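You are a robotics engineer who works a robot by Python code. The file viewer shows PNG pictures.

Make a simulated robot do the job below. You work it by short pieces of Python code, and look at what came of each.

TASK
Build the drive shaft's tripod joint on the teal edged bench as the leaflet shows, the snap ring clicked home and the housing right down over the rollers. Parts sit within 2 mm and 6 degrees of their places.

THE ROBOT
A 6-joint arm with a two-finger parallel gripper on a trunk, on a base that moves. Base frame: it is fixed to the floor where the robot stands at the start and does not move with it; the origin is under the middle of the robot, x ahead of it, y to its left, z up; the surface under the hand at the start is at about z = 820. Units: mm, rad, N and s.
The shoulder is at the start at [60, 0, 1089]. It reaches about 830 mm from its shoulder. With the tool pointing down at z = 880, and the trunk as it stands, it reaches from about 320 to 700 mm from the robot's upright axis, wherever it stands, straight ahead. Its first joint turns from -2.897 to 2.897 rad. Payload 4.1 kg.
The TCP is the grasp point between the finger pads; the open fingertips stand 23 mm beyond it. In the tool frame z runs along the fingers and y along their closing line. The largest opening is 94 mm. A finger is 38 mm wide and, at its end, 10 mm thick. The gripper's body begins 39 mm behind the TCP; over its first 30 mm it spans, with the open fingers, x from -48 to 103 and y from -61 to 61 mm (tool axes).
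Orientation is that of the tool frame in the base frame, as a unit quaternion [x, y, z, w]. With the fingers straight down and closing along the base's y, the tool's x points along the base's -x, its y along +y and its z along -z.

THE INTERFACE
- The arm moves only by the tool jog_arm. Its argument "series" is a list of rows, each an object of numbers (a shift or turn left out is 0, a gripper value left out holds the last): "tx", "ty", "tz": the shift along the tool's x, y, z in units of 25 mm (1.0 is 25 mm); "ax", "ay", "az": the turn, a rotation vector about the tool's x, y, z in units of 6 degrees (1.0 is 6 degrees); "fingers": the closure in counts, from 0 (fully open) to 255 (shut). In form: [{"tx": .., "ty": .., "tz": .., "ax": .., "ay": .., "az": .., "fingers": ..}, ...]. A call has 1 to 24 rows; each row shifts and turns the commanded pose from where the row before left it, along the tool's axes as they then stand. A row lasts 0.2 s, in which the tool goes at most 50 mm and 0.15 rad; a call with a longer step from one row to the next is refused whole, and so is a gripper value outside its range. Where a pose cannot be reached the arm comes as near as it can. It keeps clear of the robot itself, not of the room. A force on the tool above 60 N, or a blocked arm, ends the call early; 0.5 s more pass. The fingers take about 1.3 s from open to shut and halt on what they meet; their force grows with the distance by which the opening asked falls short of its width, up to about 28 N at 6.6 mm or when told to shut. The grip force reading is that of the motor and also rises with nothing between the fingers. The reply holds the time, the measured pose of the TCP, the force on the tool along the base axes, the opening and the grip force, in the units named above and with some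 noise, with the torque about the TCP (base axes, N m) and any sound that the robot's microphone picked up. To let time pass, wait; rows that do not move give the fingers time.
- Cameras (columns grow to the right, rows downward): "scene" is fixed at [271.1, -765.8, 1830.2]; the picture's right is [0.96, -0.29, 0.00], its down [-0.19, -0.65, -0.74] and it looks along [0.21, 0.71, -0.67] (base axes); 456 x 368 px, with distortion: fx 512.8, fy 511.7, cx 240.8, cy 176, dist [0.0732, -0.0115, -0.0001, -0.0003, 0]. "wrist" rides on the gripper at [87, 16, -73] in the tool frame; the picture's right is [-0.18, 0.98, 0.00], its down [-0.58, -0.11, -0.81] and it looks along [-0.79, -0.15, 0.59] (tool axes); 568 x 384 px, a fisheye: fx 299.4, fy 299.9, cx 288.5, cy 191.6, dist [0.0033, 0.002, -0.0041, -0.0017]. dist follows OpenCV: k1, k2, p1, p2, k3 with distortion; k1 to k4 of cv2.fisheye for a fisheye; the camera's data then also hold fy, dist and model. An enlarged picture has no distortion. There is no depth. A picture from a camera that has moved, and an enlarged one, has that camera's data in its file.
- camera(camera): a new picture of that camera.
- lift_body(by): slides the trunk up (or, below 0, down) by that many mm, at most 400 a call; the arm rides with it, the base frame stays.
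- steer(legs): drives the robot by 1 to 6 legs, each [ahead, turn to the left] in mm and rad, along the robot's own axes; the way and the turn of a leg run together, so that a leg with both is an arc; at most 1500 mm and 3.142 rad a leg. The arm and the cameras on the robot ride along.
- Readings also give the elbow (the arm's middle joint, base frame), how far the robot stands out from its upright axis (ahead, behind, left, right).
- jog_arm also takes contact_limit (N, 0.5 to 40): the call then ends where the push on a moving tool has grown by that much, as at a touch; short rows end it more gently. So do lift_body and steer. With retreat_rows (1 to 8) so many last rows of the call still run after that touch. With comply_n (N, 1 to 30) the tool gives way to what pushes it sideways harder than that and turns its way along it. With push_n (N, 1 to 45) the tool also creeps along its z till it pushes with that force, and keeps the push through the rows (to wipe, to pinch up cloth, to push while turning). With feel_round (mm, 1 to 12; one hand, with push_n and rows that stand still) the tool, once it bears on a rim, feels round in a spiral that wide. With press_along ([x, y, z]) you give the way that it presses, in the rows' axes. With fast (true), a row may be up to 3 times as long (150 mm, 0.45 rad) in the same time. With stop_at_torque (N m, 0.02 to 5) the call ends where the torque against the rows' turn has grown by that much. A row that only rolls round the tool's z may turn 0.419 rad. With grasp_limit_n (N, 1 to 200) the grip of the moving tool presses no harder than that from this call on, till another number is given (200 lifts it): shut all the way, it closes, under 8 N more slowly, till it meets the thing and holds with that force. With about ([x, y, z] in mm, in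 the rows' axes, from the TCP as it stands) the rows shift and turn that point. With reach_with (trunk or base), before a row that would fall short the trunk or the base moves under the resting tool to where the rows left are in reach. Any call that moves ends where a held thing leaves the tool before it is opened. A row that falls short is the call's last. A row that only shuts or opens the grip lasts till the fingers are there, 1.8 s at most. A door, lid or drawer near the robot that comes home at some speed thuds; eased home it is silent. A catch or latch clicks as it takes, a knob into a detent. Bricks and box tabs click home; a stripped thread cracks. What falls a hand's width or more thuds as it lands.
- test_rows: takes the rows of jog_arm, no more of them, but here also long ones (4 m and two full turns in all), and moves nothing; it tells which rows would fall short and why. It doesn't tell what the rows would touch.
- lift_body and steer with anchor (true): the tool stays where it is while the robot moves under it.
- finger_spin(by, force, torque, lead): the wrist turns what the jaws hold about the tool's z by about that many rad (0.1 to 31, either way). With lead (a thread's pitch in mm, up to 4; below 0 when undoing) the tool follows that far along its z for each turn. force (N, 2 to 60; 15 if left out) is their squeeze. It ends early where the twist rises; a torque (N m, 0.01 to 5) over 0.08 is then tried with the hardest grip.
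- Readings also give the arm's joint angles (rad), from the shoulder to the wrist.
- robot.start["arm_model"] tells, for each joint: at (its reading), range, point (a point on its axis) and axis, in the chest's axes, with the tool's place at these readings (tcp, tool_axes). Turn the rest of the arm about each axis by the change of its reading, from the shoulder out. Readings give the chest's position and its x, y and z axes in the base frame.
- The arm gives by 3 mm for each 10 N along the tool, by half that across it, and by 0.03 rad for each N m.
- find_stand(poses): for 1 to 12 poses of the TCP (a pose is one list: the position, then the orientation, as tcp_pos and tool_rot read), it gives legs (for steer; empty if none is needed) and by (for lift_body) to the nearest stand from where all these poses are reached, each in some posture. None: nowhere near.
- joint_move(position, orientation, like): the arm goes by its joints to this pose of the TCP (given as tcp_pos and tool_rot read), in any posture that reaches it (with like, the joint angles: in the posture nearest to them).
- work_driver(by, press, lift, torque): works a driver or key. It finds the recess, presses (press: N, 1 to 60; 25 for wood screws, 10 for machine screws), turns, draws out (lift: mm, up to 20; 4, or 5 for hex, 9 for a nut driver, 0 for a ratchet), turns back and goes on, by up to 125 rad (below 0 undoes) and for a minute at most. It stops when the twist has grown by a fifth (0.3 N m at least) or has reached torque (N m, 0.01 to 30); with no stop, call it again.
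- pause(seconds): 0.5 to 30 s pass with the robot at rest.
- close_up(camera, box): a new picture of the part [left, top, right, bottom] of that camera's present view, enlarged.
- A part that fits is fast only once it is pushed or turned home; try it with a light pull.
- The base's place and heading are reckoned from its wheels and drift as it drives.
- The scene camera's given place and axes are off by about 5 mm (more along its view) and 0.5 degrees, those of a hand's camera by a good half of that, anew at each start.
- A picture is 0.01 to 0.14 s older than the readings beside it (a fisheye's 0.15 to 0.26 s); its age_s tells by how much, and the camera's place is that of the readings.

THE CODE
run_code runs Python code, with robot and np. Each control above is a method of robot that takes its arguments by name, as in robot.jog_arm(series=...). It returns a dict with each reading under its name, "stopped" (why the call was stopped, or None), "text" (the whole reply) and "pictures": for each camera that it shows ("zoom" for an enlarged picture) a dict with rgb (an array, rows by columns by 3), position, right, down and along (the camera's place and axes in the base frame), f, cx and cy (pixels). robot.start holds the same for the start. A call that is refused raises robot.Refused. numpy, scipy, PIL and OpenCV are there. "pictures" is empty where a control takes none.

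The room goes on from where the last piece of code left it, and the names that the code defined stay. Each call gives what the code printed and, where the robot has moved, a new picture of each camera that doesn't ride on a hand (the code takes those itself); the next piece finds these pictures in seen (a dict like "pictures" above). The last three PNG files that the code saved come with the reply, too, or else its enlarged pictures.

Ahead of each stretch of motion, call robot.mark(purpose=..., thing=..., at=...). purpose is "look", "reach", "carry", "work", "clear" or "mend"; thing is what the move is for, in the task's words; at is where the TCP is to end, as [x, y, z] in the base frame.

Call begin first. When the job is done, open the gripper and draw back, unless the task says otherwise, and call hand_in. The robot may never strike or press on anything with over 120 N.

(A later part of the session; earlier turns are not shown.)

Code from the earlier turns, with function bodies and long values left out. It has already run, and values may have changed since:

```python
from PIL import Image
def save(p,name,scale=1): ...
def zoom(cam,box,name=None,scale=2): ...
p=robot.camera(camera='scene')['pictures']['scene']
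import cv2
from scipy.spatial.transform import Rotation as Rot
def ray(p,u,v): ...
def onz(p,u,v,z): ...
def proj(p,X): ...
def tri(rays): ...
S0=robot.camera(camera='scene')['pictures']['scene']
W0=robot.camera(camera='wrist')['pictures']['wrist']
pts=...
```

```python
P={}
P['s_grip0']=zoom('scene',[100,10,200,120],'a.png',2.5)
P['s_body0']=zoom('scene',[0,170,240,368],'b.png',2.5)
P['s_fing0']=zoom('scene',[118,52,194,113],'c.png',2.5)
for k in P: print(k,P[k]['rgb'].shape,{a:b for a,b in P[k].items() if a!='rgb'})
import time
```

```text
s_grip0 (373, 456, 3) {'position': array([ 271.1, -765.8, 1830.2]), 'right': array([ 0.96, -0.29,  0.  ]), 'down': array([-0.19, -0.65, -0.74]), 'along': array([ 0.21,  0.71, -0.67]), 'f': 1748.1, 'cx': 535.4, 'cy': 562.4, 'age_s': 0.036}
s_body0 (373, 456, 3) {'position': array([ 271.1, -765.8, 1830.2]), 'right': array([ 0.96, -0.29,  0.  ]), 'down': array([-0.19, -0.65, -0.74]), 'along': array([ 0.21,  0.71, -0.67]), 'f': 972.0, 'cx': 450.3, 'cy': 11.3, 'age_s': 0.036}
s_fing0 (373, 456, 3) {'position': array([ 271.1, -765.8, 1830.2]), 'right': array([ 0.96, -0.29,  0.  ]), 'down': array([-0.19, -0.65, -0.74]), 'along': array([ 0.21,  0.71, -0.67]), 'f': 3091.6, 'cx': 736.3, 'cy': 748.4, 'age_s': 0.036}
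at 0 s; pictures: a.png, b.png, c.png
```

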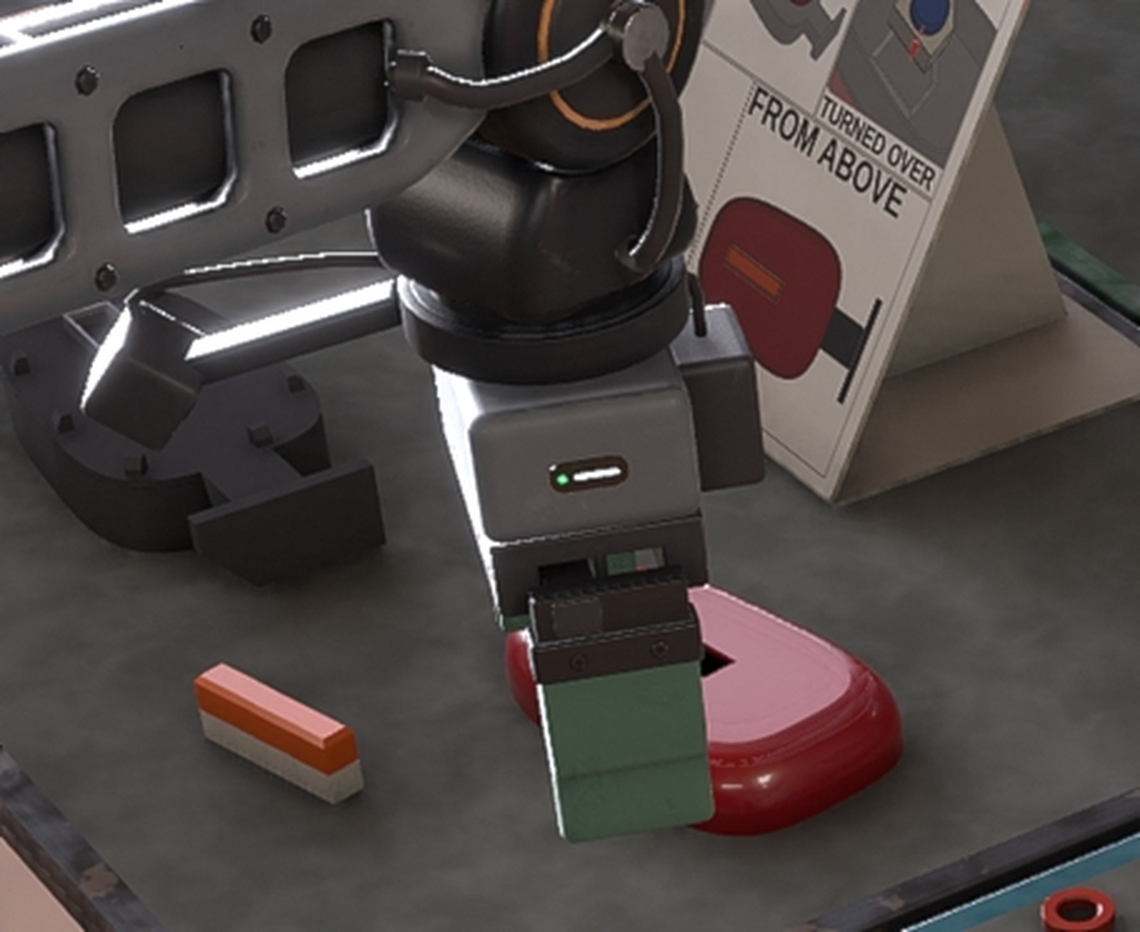

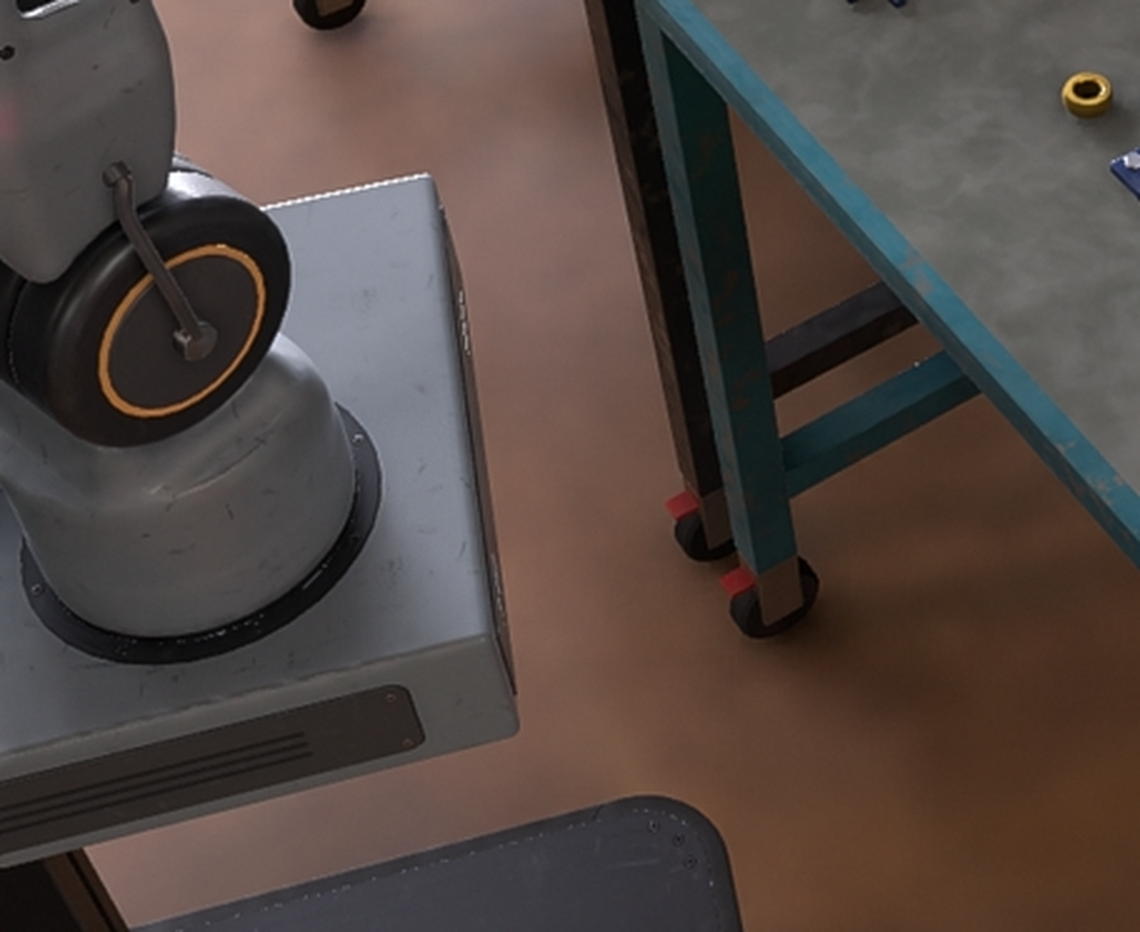

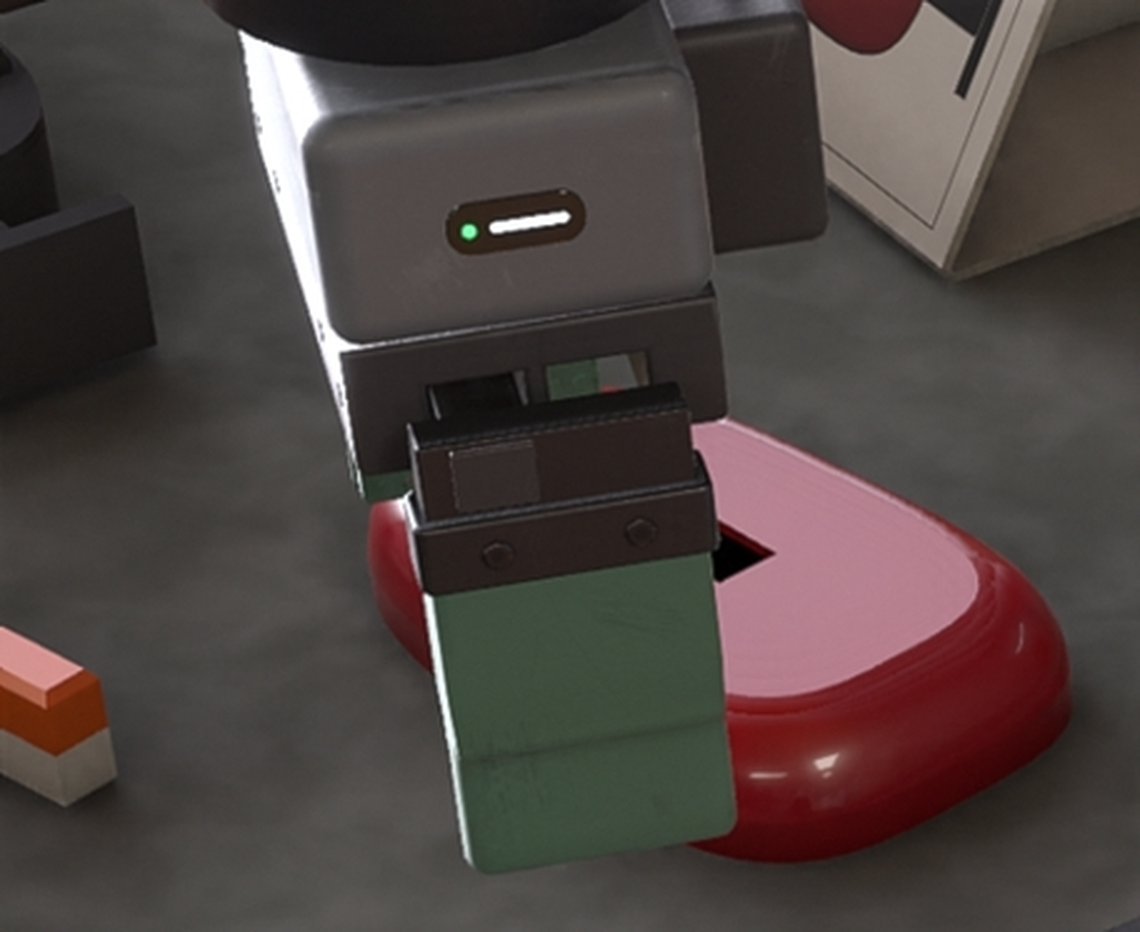

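```python
from PIL import ImageDraw
import pickle
def zoom_at(cam,X,half=None,full=None,n=1):
    if full is None: full=S0 if cam=='scene' else robot.camera(camera='wrist')['pictures']['wrist']
    u,v=proj(full,X)[0]
    if cam=='scene': hw=half or 38; hh=hw*0.8; Wd,H=456,368
    else: hw=half or 48; hh=hw; Wd,H=568,384
    u=np.clip(u,hw,Wd-hw); v=np.clip(v,hh,H-hh)
    ps=[zoom(cam,[u-hw,v-hh,u+hw,v+hh]) for _ in range(n)]
    p=dict(ps[0])
    if n>1:
        p['rgb']=np.mean([q['rgb'] for q in ps],0)
        for k in('position','right','down','along'): p[k]=np.mean([q[k] for q in ps],0)
    p['cam']=cam
    return p
def show(p,name,curves=(),pts=(),scale=2.5,crop=None,gain=1.0,grid=0,gamma=1.0):
    a=np.clip(255*(np.asarray(p['rgb'],float)/255)**gamma*gain,0,255).astype(np.uint8)
    im=Image.fromarray(a); x0=y0=0
    if crop is not None:
        crop=[int(c) for c in crop]; im=im.crop(crop); x0,y0=crop[:2]; scale=1100/max(im.size)
    im=im.resize((int(round(im.width*scale)),int(round(im.height*scale))),Image.BICUBIC)
    d=ImageDraw.Draw(im); cols=['lime','cyan','magenta','yellow','red','orange']
    T=lambda uv:[((u-x0+.5)*scale-.5,(v-y0+.5)*scale-.5) for u,v in uv]
    for i,c in enumerate(curves):
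        for x,y in T(proj(p,c)): d.ellipse([x-.8,y-.8,x+.8,y+.8],fill=cols[i%6])
    for X in pts:
        x,y=T(proj(p,X))[0]; d.line([x-6,y,x+6,y],fill='red'); d.line([x,y-6,x,y+6],fill='red')
    if grid:
        for u in range((x0//grid+1)*grid,int(x0+im.width/scale),grid):
            x=(u-x0+.5)*scale; d.line([x,0,x,8],fill='white'); d.text((x+2,8),str(u),fill='white')
        for v in range((y0//grid+1)*grid,int(y0+im.height/scale),grid):
            y=(v-y0+.5)*scale; d.line([0,y,8,y],fill='white'); d.text((10,y-5),str(v),fill='white')
    im.save(name); return im
def circ(c,r,n=(0,0,1),N=90):
    n=np.array(n,float);n/=np.linalg.norm(n)
    a=np.cross([0,1,0],n) if abs(n[1])<.9 else np.cross(n,[0,0,1]); a/=np.linalg.norm(a); b=np.cross(n,a)
    t=np.linspace(0,2*np.pi,N,endpoint=False)
    return np.array(c,float)+r*(np.outer(np.cos(t),a)+np.outer(np.sin(t),b))
def seg(a,b,N=30): return np.linspace(np.array(a,float),np.array(b,float),N)
rough=dict(shaft=[612,145,885],shafttop=[612,145,935],A=[547.5,245,823],ring=[575,605,818],boot=[447,483,845],cross=[453,385,820],house=[788,49,870],B=[915,124,822],C=[841,-40,822],spider=[670,-190,830])
for k,X in rough.items():
    P['s0_'+k]=zoom_at('scene',X,n=4)
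    P['w0_'+k]=zoom_at('wrist',X,full=W0,half=55 if k=='shaft' else 40,n=4)
    print(k,P['s0_'+k]['f'],P['w0_'+k]['f'],P['w0_'+k]['position'],P['w0_'+k]['along'].tolist())
r=robot.camera(camera='wrist'); print(r['text'])
show(P['s0_shaft'],'a.png');show(P['w0_shaft'],'b.png',scale=2);show(P['w0_spider'],'c.png',scale=2)
```

```text
shaft 3081.4 1415.7 [ 278.4  238.  1289.8] [0.7928, -0.1485, -0.5911]
shafttop 3078.0 2030.9 [ 278.4  238.  1289.8] [0.7928, -0.1485, -0.5911]
A 3078.0 1681.7 [ 278.4  238.  1289.8] [0.7928, -0.1485, -0.5911]
ring 3081.4 889.0 [ 278.4  238.  1289.8] [0.7928, -0.1485, -0.5911]
boot 3088.2 1038.7 [ 278.4  238.  1289.8] [0.7928, -0.1485, -0.5911]
cross 3084.8 1320.2 [ 278.4  238.  1289.8] [0.7928, -0.1485, -0.5911]
house 3101.9 2053.9 [ 278.4  238.  1289.8] [0.7928, -0.1485, -0.5911]
B 3115.7 2101.4 [ 278.4  238.  1289.8] [0.7928, -0.1485, -0.5911]
C 3112.3 1989.6 [ 278.4  238.  1289.8] [0.7928, -0.1485, -0.5911]
spider 3098.5 1541.0 [ 278.4  238.  1289.8] [0.7928, -0.1485, -0.5911]
taken
at 0 s; pictures: a.png, b.png, c.png
```

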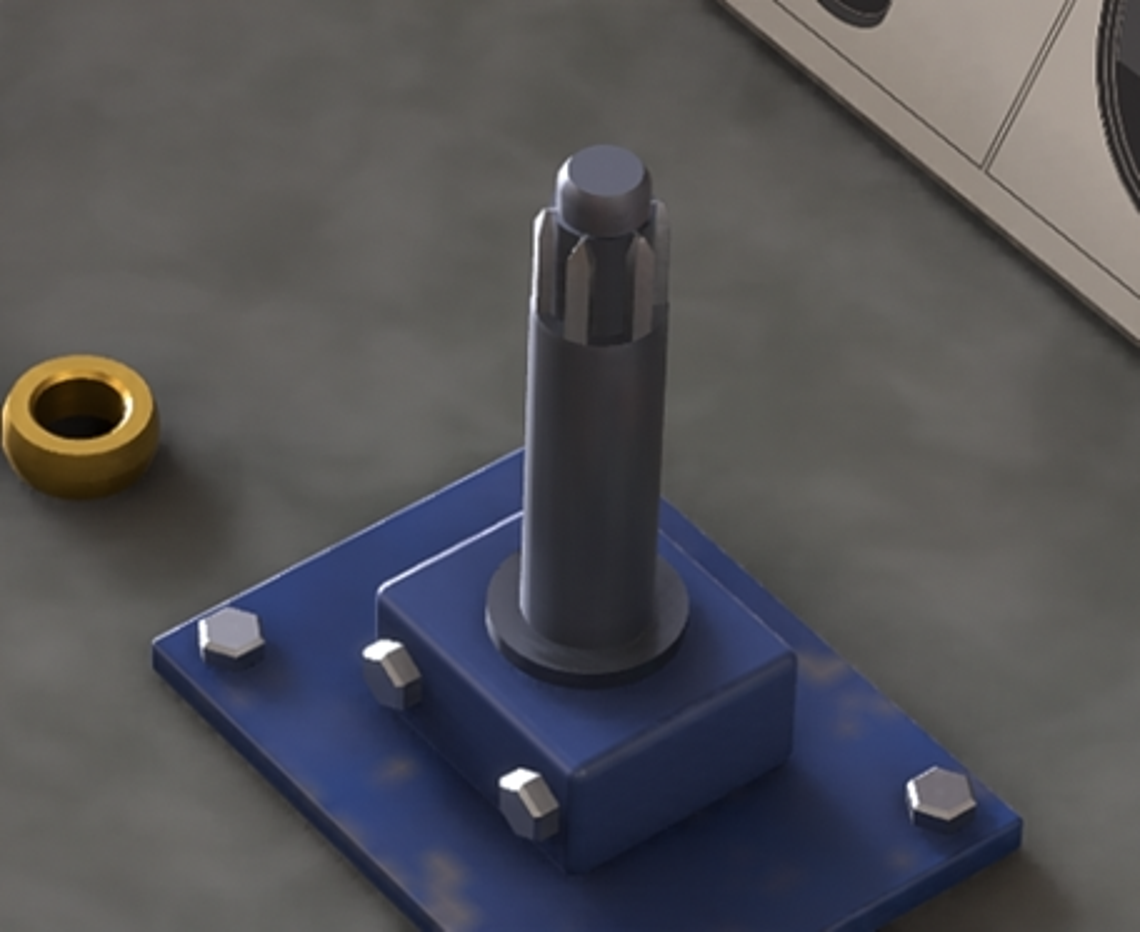

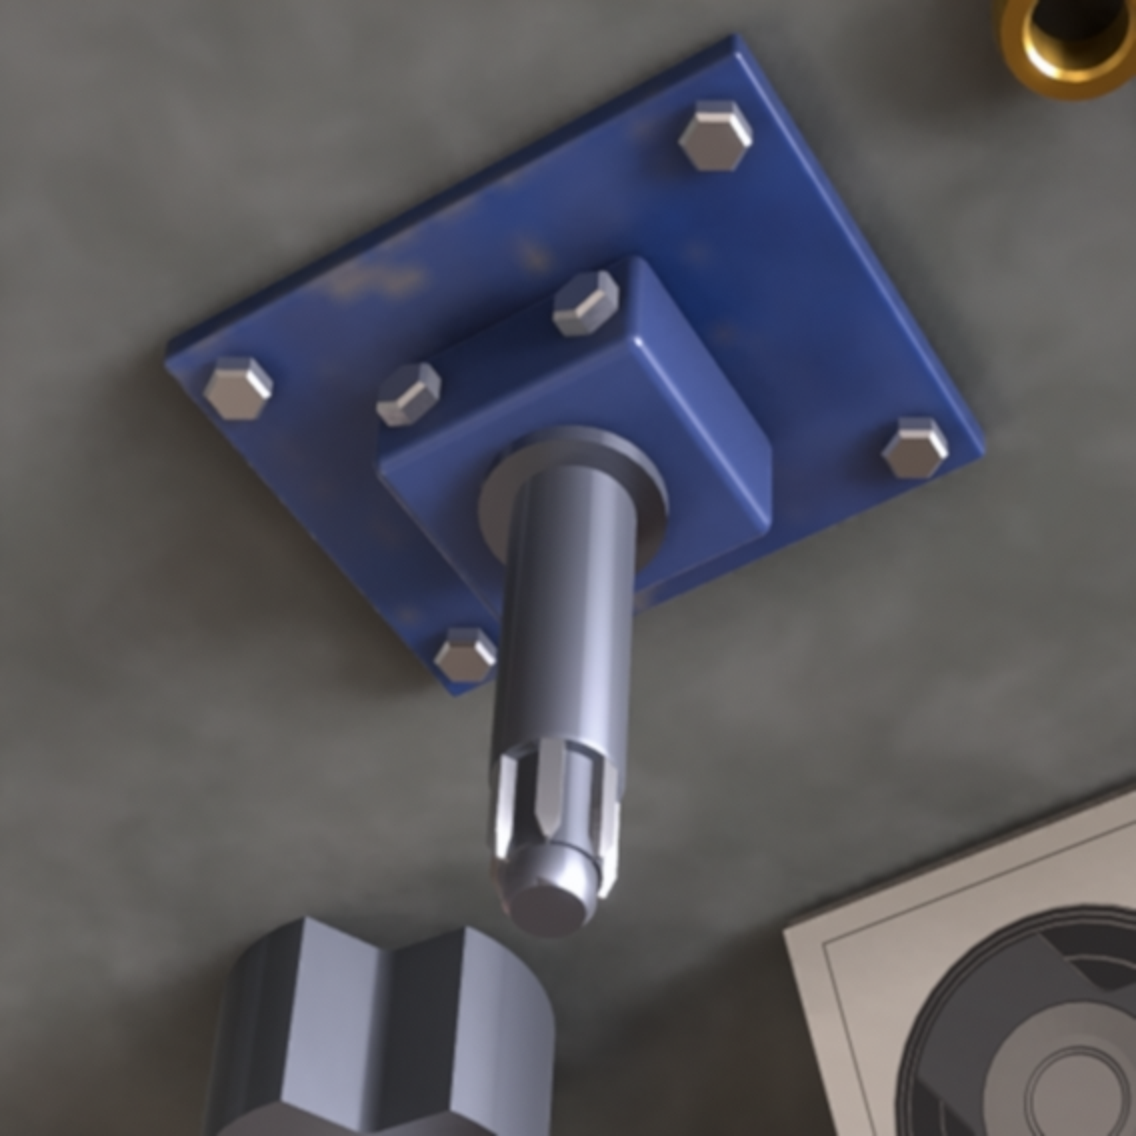

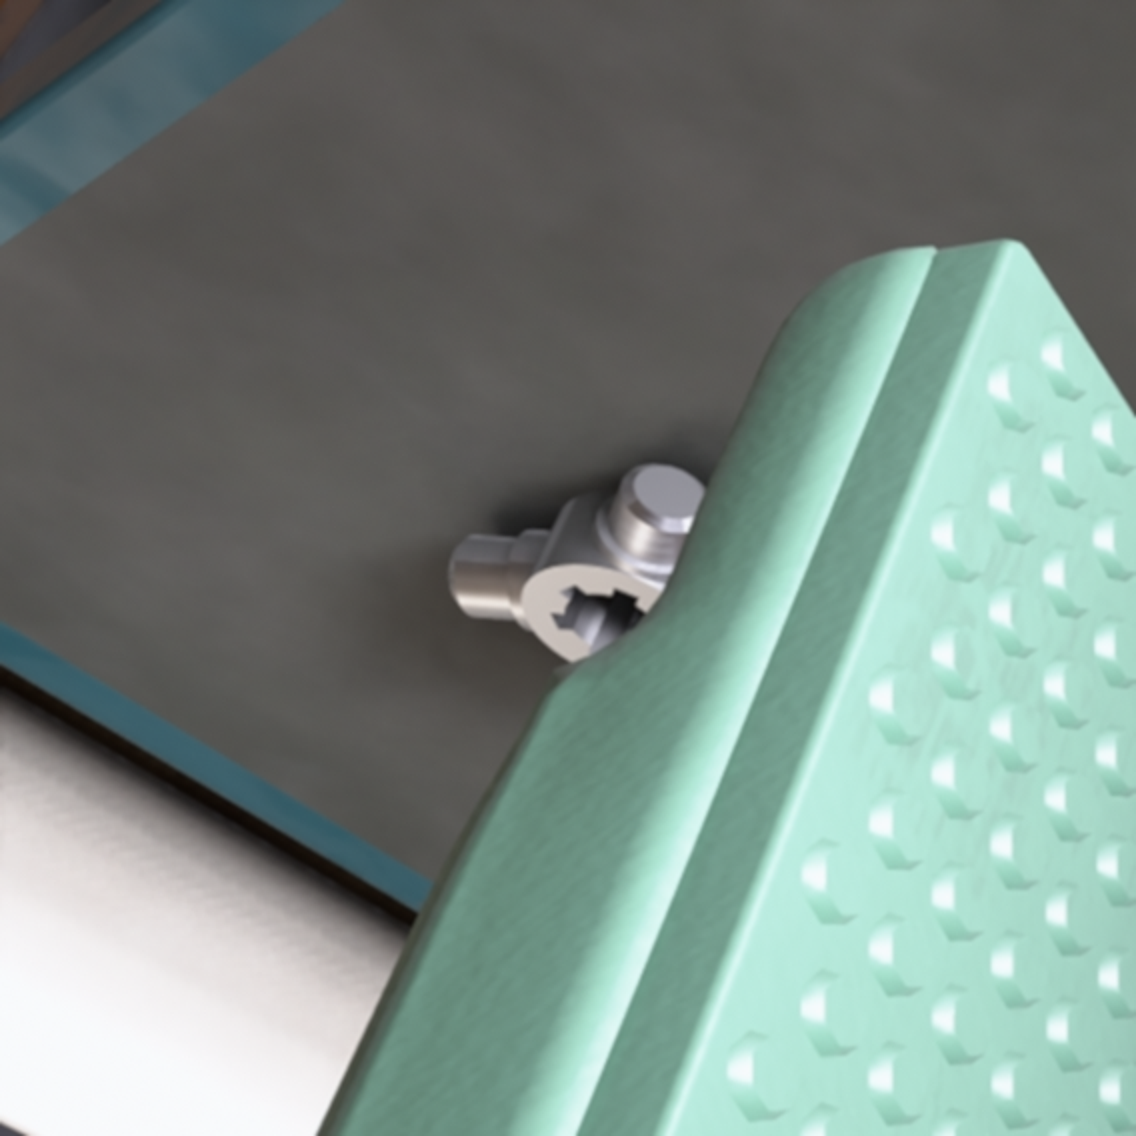

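```python
def px(x,y,s): return ((x+.5)/s-.5,(y+.5)/s-.5)
s=P['s0_shaft'];w=P['w0_shaft']
for k,a,b in [('top',(604,169),(548,911)),('b1',(231,627),(714,145)),('b3',(942,789),(465,661)),('collar',(588,607),(573,516)),('blockc',(381,590),(638,341)),('platec_bot',(153,666),(736,34))]:
    print(k,*tri([ray(s,*px(*a,2.5)),ray(w,*px(*b,2))]))
show(P['s0_boot'],'a.png',gamma=.7);show(P['s0_spider'],'b.png');show(P['s0_house'],'c.png',gamma=.7)
```

```text
top [614.19 141.14 958.5 ] [0.33959116032203945, 0.3395911603219903]
b1 [560.52 179.09 827.41] [0.7513641654410087, 0.7513641654413166]
b3 [669.93 103.72 827.07] [0.15634824786545215, 0.15634824786533613]
collar [615.43 141.04 853.64] [0.8455302733377343, 0.8455302733380063]
blockc [583.14 160.63 848.46] [0.9501107035260954, 0.9501107035263147]
platec_bot [547.61 185.47 814.86] [0.8737125000128749, 0.8737125000128549]
at 0 s; pictures: a.png, b.png, c.png
```

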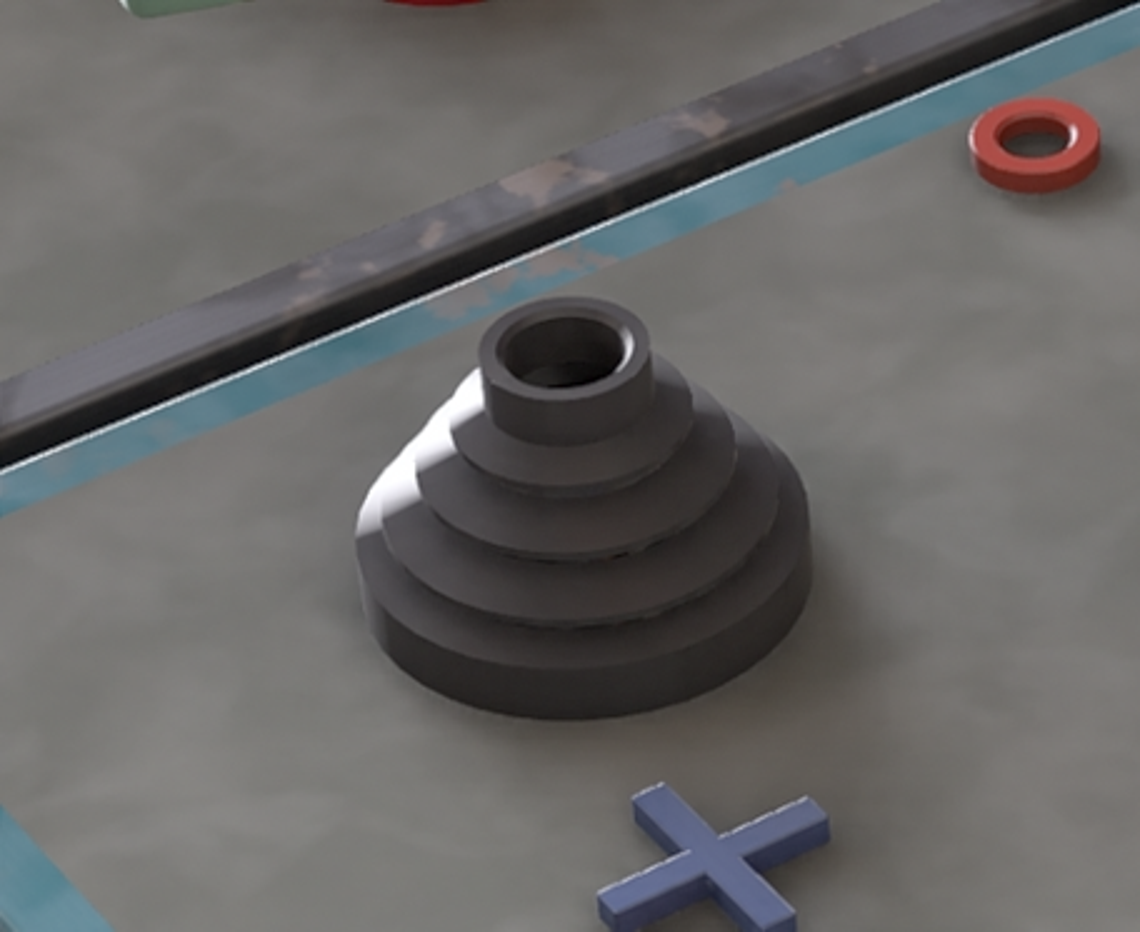

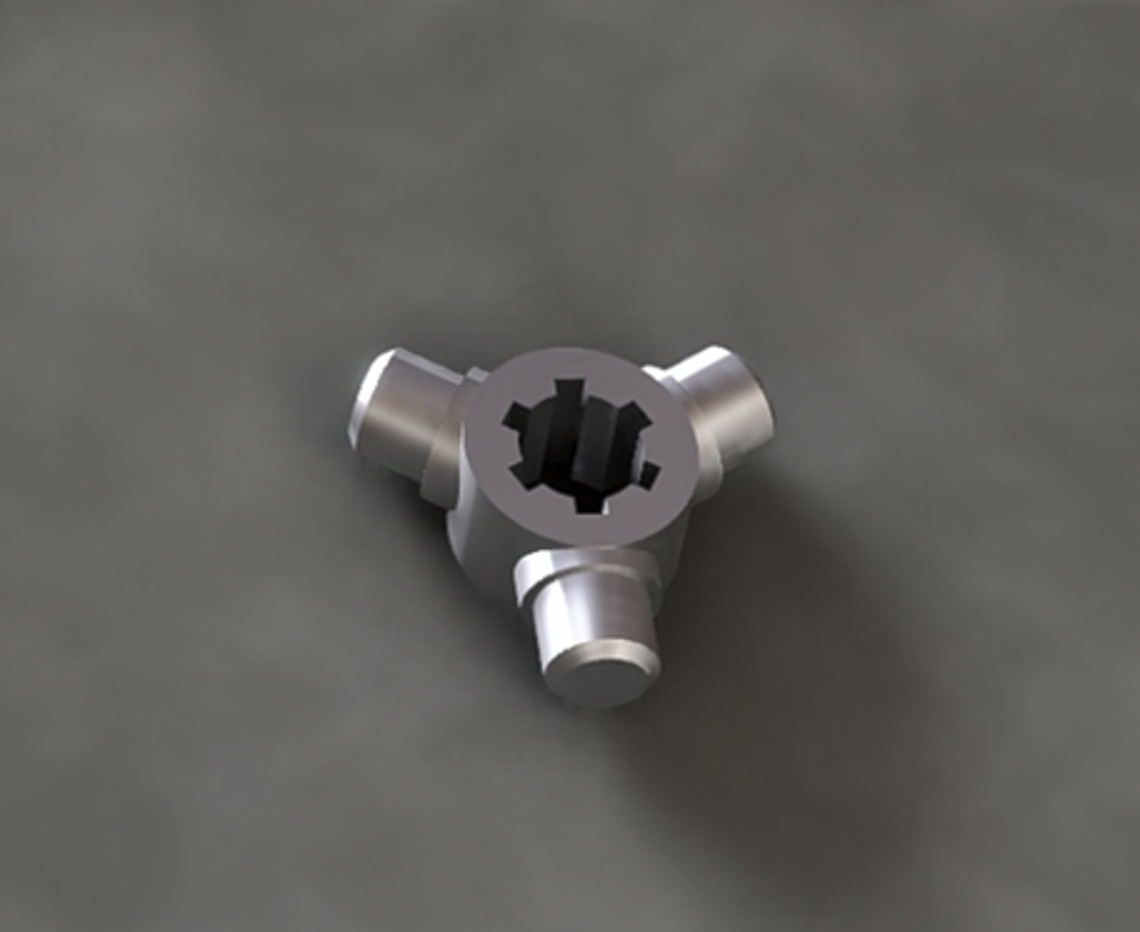

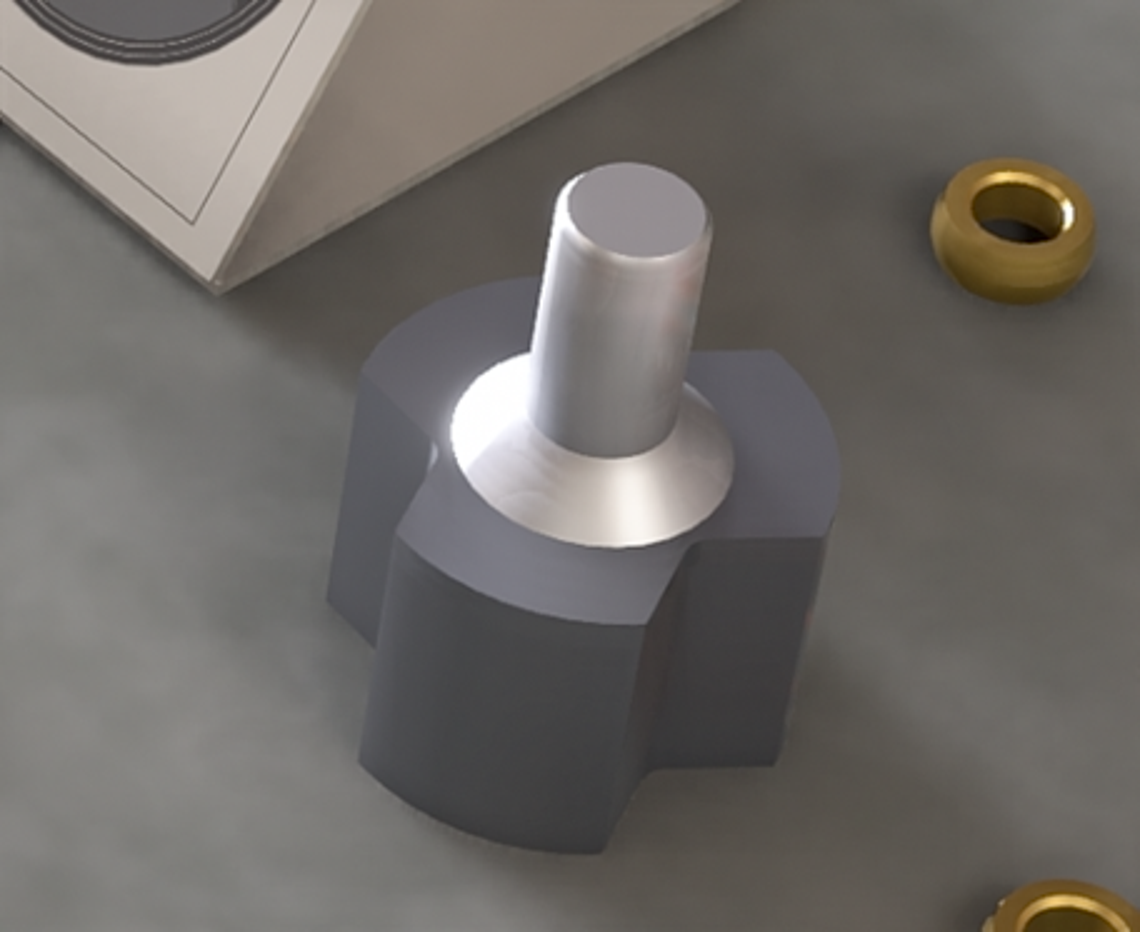

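```python
from scipy.optimize import least_squares
from scipy import ndimage as ndi
def fitc(p,pts,z,s=2.5):
    Q=np.array([onz(p,*px(x,y,s),z)[:2] for x,y in pts])
    A=np.c_[2*Q,np.ones(len(Q))]; c=np.linalg.lstsq(A,(Q**2).sum(1),rcond=None)[0]
    return np.array([c[0],c[1],z]),np.sqrt(c[2]+c[0]**2+c[1]**2)
def fitzr(p,pts,xy,z0,s=2.5):
    f=lambda v:[np.linalg.norm(onz(p,*px(x,y,s),v[0])[:2]-xy[:2])-v[1] for x,y in pts]
    return least_squares(f,[z0,15]).x
ZT=815
s=P['s0_boot']
c,r=fitc(s,[(366,625),(450,698),(585,720),(720,690),(790,632),(813,570)],ZT);print('boot base',c,r)
for n,pts,z0 in [('rimtop',[(356,545),(430,640),(585,668),(720,638),(809,515)],827),('necktop',[(479,352),(565,296),(651,345),(565,402)],880),('neckbot',[(484,398),(570,445),(654,390)],868),('bore',[(502,358),(565,316),(630,350),(566,391)],879),
 ('r1',[(451,420),(575,486),(692,405)],858),('r2',[(415,462),(580,553),(736,448)],850),('r3',[(381,508),(582,622),(779,490)],840)]:
    print(n,fitzr(s,pts,c,z0))
print('ring top',fitc(s,[(970,140),(1035,98),(1101,136),(1036,177)],ZT+5),fitc(s,[(999,140),(1035,118),(1071,138),(1036,158)],ZT+4), fitc(s,[(971,158),(1037,193),(1101,154)],ZT))
s=P['s0_shaft']; c=np.array([614.5,141.5])
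c,r=fitc(s,[(567,169),(604,145),(641,169),(604,194)],958.5);print('shaft top',c,r)
for n,pts,z0 in [('tipbase',[(557,205),(603,238),(651,206)],948),('shoulder',[(531,300),(600,346),(668,303)],927),('collar',[(486,607),(588,677),(689,607)],853),('shaftbase',[(520,606),(588,652),(656,608)],853)]:
    print(n,fitzr(s,pts,c,z0))
print('roller',fitc(s,[(9,403),(80,355),(152,402),(80,449)],827),fitc(s,[(35,408),(80,378),(127,407),(80,437)],826),fitc(s,[(1,427),(160,427),(80,479)],821))
s=P['s0_spider']
c,r=fitc(s,[(466,437),(575,347),(699,455),(590,546)],836);print('spider',c,r)
print('bore',fitc(s,[(518,442),(548,400),(610,398),(643,448),(555,494)],836))
for q in [(570,379),(645,411),(656,478),(592,515),(517,481),(508,412)]:
    v=onz(s,*px(*q,2.5),836)-c; print('slot',np.hypot(*v[:2]),np.degrees(np.arctan2(v[1],v[0])))
v=onz(s,*px(602,684,2.5),825.5)-c; print('trun',np.hypot(*v[:2]),np.degrees(np.arctan2(v[1],v[0])))
s=P['s0_house']
c,r=fitc(s,[(327,598),(359,760),(603,853),(778,764)],ZT);print('house',c,r)
print(fitzr(s,[(362,371),(398,532),(647,624),(824,537),(775,351)],c,870))
print(fitzr(s,[(567,205),(630,163),(703,213),(640,257)],c,930),fitzr(s,[(451,435),(610,547),(734,460)],c,870),fitzr(s,[(528,405),(610,458),(680,410)],c,880))
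```

```text
boot base [448.6  484.02 815.  ] 46.97664238757442
rimtop [828.28  46.71]
necktop [874.33  17.54]
neckbot [863.04  17.27]
bore [873.13  12.73]
r1 [858.15  24.52]
r2 [847.45  32.81]
r3 [836.06  40.88]
ring top (array([574.12, 600.62, 820.  ]), np.float64(14.689415734640157)) (array([574.24, 601.73, 819.  ]), np.float64(7.766529309305593)) (array([574.15, 601.08, 815.  ]), np.float64(14.44148014178542))
shaft top [613.83 140.71 958.5 ] 6.220072465051729
tipbase [950.13   7.99]
shoulder [928.61  11.77]
collar [854.44  18.14]
shaftbase [854.64  12.19]
roller (array([550.  , 243.94, 827.  ]), np.float64(13.1247364118246)) (array([549.94, 243.44, 826.  ]), np.float64(8.34654608932393)) (array([550.05, 244.32, 821.  ]), np.float64(15.033544919926753))
spider [ 670.66 -190.44  836.  ] 17.409785622083856
bore (array([ 670.53, -190.61,  836.  ]), np.float64(9.535833806870475))
slot 11.728815466220722 74.51103145009722
slot 11.921630667105209 13.819788616641393
slot 11.701318866040163 -45.82214353213451
slot 12.11243265734118 -107.81304770429578
slot 12.310347867237173 -166.34899830606582
slot 11.930432184938537 133.8048622510578
trun 34.15090835980885 -107.51718925242334
house [792.49  49.94 815.  ] 42.04189035562023
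[872.59  41.74]
[928.92  11.32] [872.55  23.96] [882.91  12.89]
at 0 s; pictures: none, as the robot has not moved
```

```python
s=P['s_body0']
for z in (900,915,929):
    print(z,fitc(s,[(22,570),(170,664),(300,610),(381,480)],z),[onz(s,*px(*q,2.5),z) for q in [(432,175),(497,637)]])
for z in (800,820,840): print(z,onz(s,*px(518,735,2.5),z))
for z in (200,250,300,350): print('base',z,onz(s,*px(600,803,2.5),z),onz(s,*px(738,900,2.5),z))
print('caster',onz(s,*px(775,630,2.5),0))
for q in [(305,372),(795,918),(1138,765),(577,313),(797,490),(912,425),(600,253)]: print(q,onz(S0,q[0]/2.5,q[1]/2.5,815))
print('leaf top L',tri([ray(S0,671/2.5,97/2.5),ray(W0,1035/2,468/2)]))
AM=robot.start['arm_model']
idx=[0,1,3,4,5,6]
q0=np.array(AM['at'])[idx]; rng=np.array(AM['range'])[idx]; jp=np.array(AM['point'])[idx]; ja=np.array(AM['axis'])[idx]; ja/=np.linalg.norm(ja,axis=1)[:,None]
def fk(q,full=False):
    R=np.eye(3);t=np.zeros(3);ps=[];axs=[]
    for i in range(6):
        ps.append(R@jp[i]+t);axs.append(R@ja[i])
        Ri=Rot.from_rotvec(ja[i]*(q[i]-q0[i])).as_matrix()
        t=t+R@(jp[i]-Ri@jp[i]);R=R@Ri
    p=R@np.array(AM['tcp'])+t;Rt=R@np.diag([-1.,1,-1])
    return (p,Rt,np.array(ps),np.array(axs)) if full else (p,Rt)
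print(fk(np.zeros(6),True))
def box(lo,hi,R=np.eye(3),t=np.zeros(3),N=20):
    import itertools
    C=np.array(list(itertools.product(*zip(lo,hi))),float);out=[]
    for i in range(8):
        for j in range(i):
            if (C[i]!=C[j]).sum()==1: out.append(seg(C[i],C[j],N))
    return np.vstack(out)@R.T+t
R0=np.diag([-1.,1,-1]);t0=np.array([365.6,223,1217.5])
Rc=np.array([W0['right'],W0['down'],W0['along']]).T
show(P['s_grip0'],'a.png',[box([-12,-12,-24],[12,12,0],Rc,W0['position']),box([-19,-57,-25],[19,-47,23],R0,t0),box([-24,-52,-105],[24,52,-39],R0,t0),box([-48,-20,-100],[-24,20,-62],R0,t0),circ(t0+[0,0,107],36),circ(t0+[0,0,177]+np.array([.589,-.808,0])*35,38,[-.589,.808,0])],gamma=.7)
```

```text
900 (array([ 55.22,  13.8 , 900.  ]), np.float64(80.50593388139069)) [array([176.19, 206.5 , 900.  ]), array([179.62, -93.77, 900.  ])]
915 (array([ 58.7 ,   1.23, 915.  ]), np.float64(79.20773026042723)) [array([177.72, 190.82, 915.  ]), array([ 181.09, -104.61,  915.  ])]
929 (array([ 61.95, -10.51, 929.  ]), np.float64(77.99607354752669)) [array([179.15, 176.18, 929.  ]), array([ 182.47, -114.72,  929.  ])]
800 [173.73 -79.54 800.  ]
820 [175.62 -92.86 820.  ]
840 [ 177.51 -106.18  840.  ]
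base 200 [168.77 245.7  200.  ] [253.03 140.85 200.  ]
base 250 [171.91 214.67 250.  ] [253.59 113.04 250.  ]
base 300 [175.05 183.65 300.  ] [254.14  85.24 300.  ]
base 350 [178.18 152.63 350.  ] [254.7   57.43 350.  ]
caster [325.97 493.51   0.  ]
(305, 372) [273.29 526.21 815.  ]
(795, 918) [ 574.76 -308.85  815.  ]
(1138, 765) [ 930.71 -259.85  815.  ]
(577, 313) [630.44 547.71 815.  ]
(797, 490) [776.68 156.91 815.  ]
(912, 425) [950.16 219.78 815.  ]
(600, 253) [699.38 672.7  815.  ]
leaf top L (array([ 765.09,  590.93, 1084.68]), [2.7724004790003627, 2.772400479000663])
(array([ 60.04,  -0.25, 826.1 ]), array([[ 1.,  0.,  0.],
       [-0.,  1., -0.],
       [-0.,  0.,  1.]]), array([[  60.  ,   -0.1 , -160.8 ],
       [  60.01,   -0.1 ,    0.1 ],
       [  96.26,   -0.13,  312.23],
       [  59.99,   -0.16,  420.05],
       [  60.03,   -0.2 ,  649.1 ],
       [  60.04,   -0.22,  719.1 ]]), array([[ 0.,  0., -1.],
       [ 0.,  1.,  0.],
       [ 0.,  1.,  0.],
       [-0., -0.,  1.],
       [ 0.,  1.,  0.],
       [-0., -0.,  1.]]))
at 0 s; pictures: a.png
```

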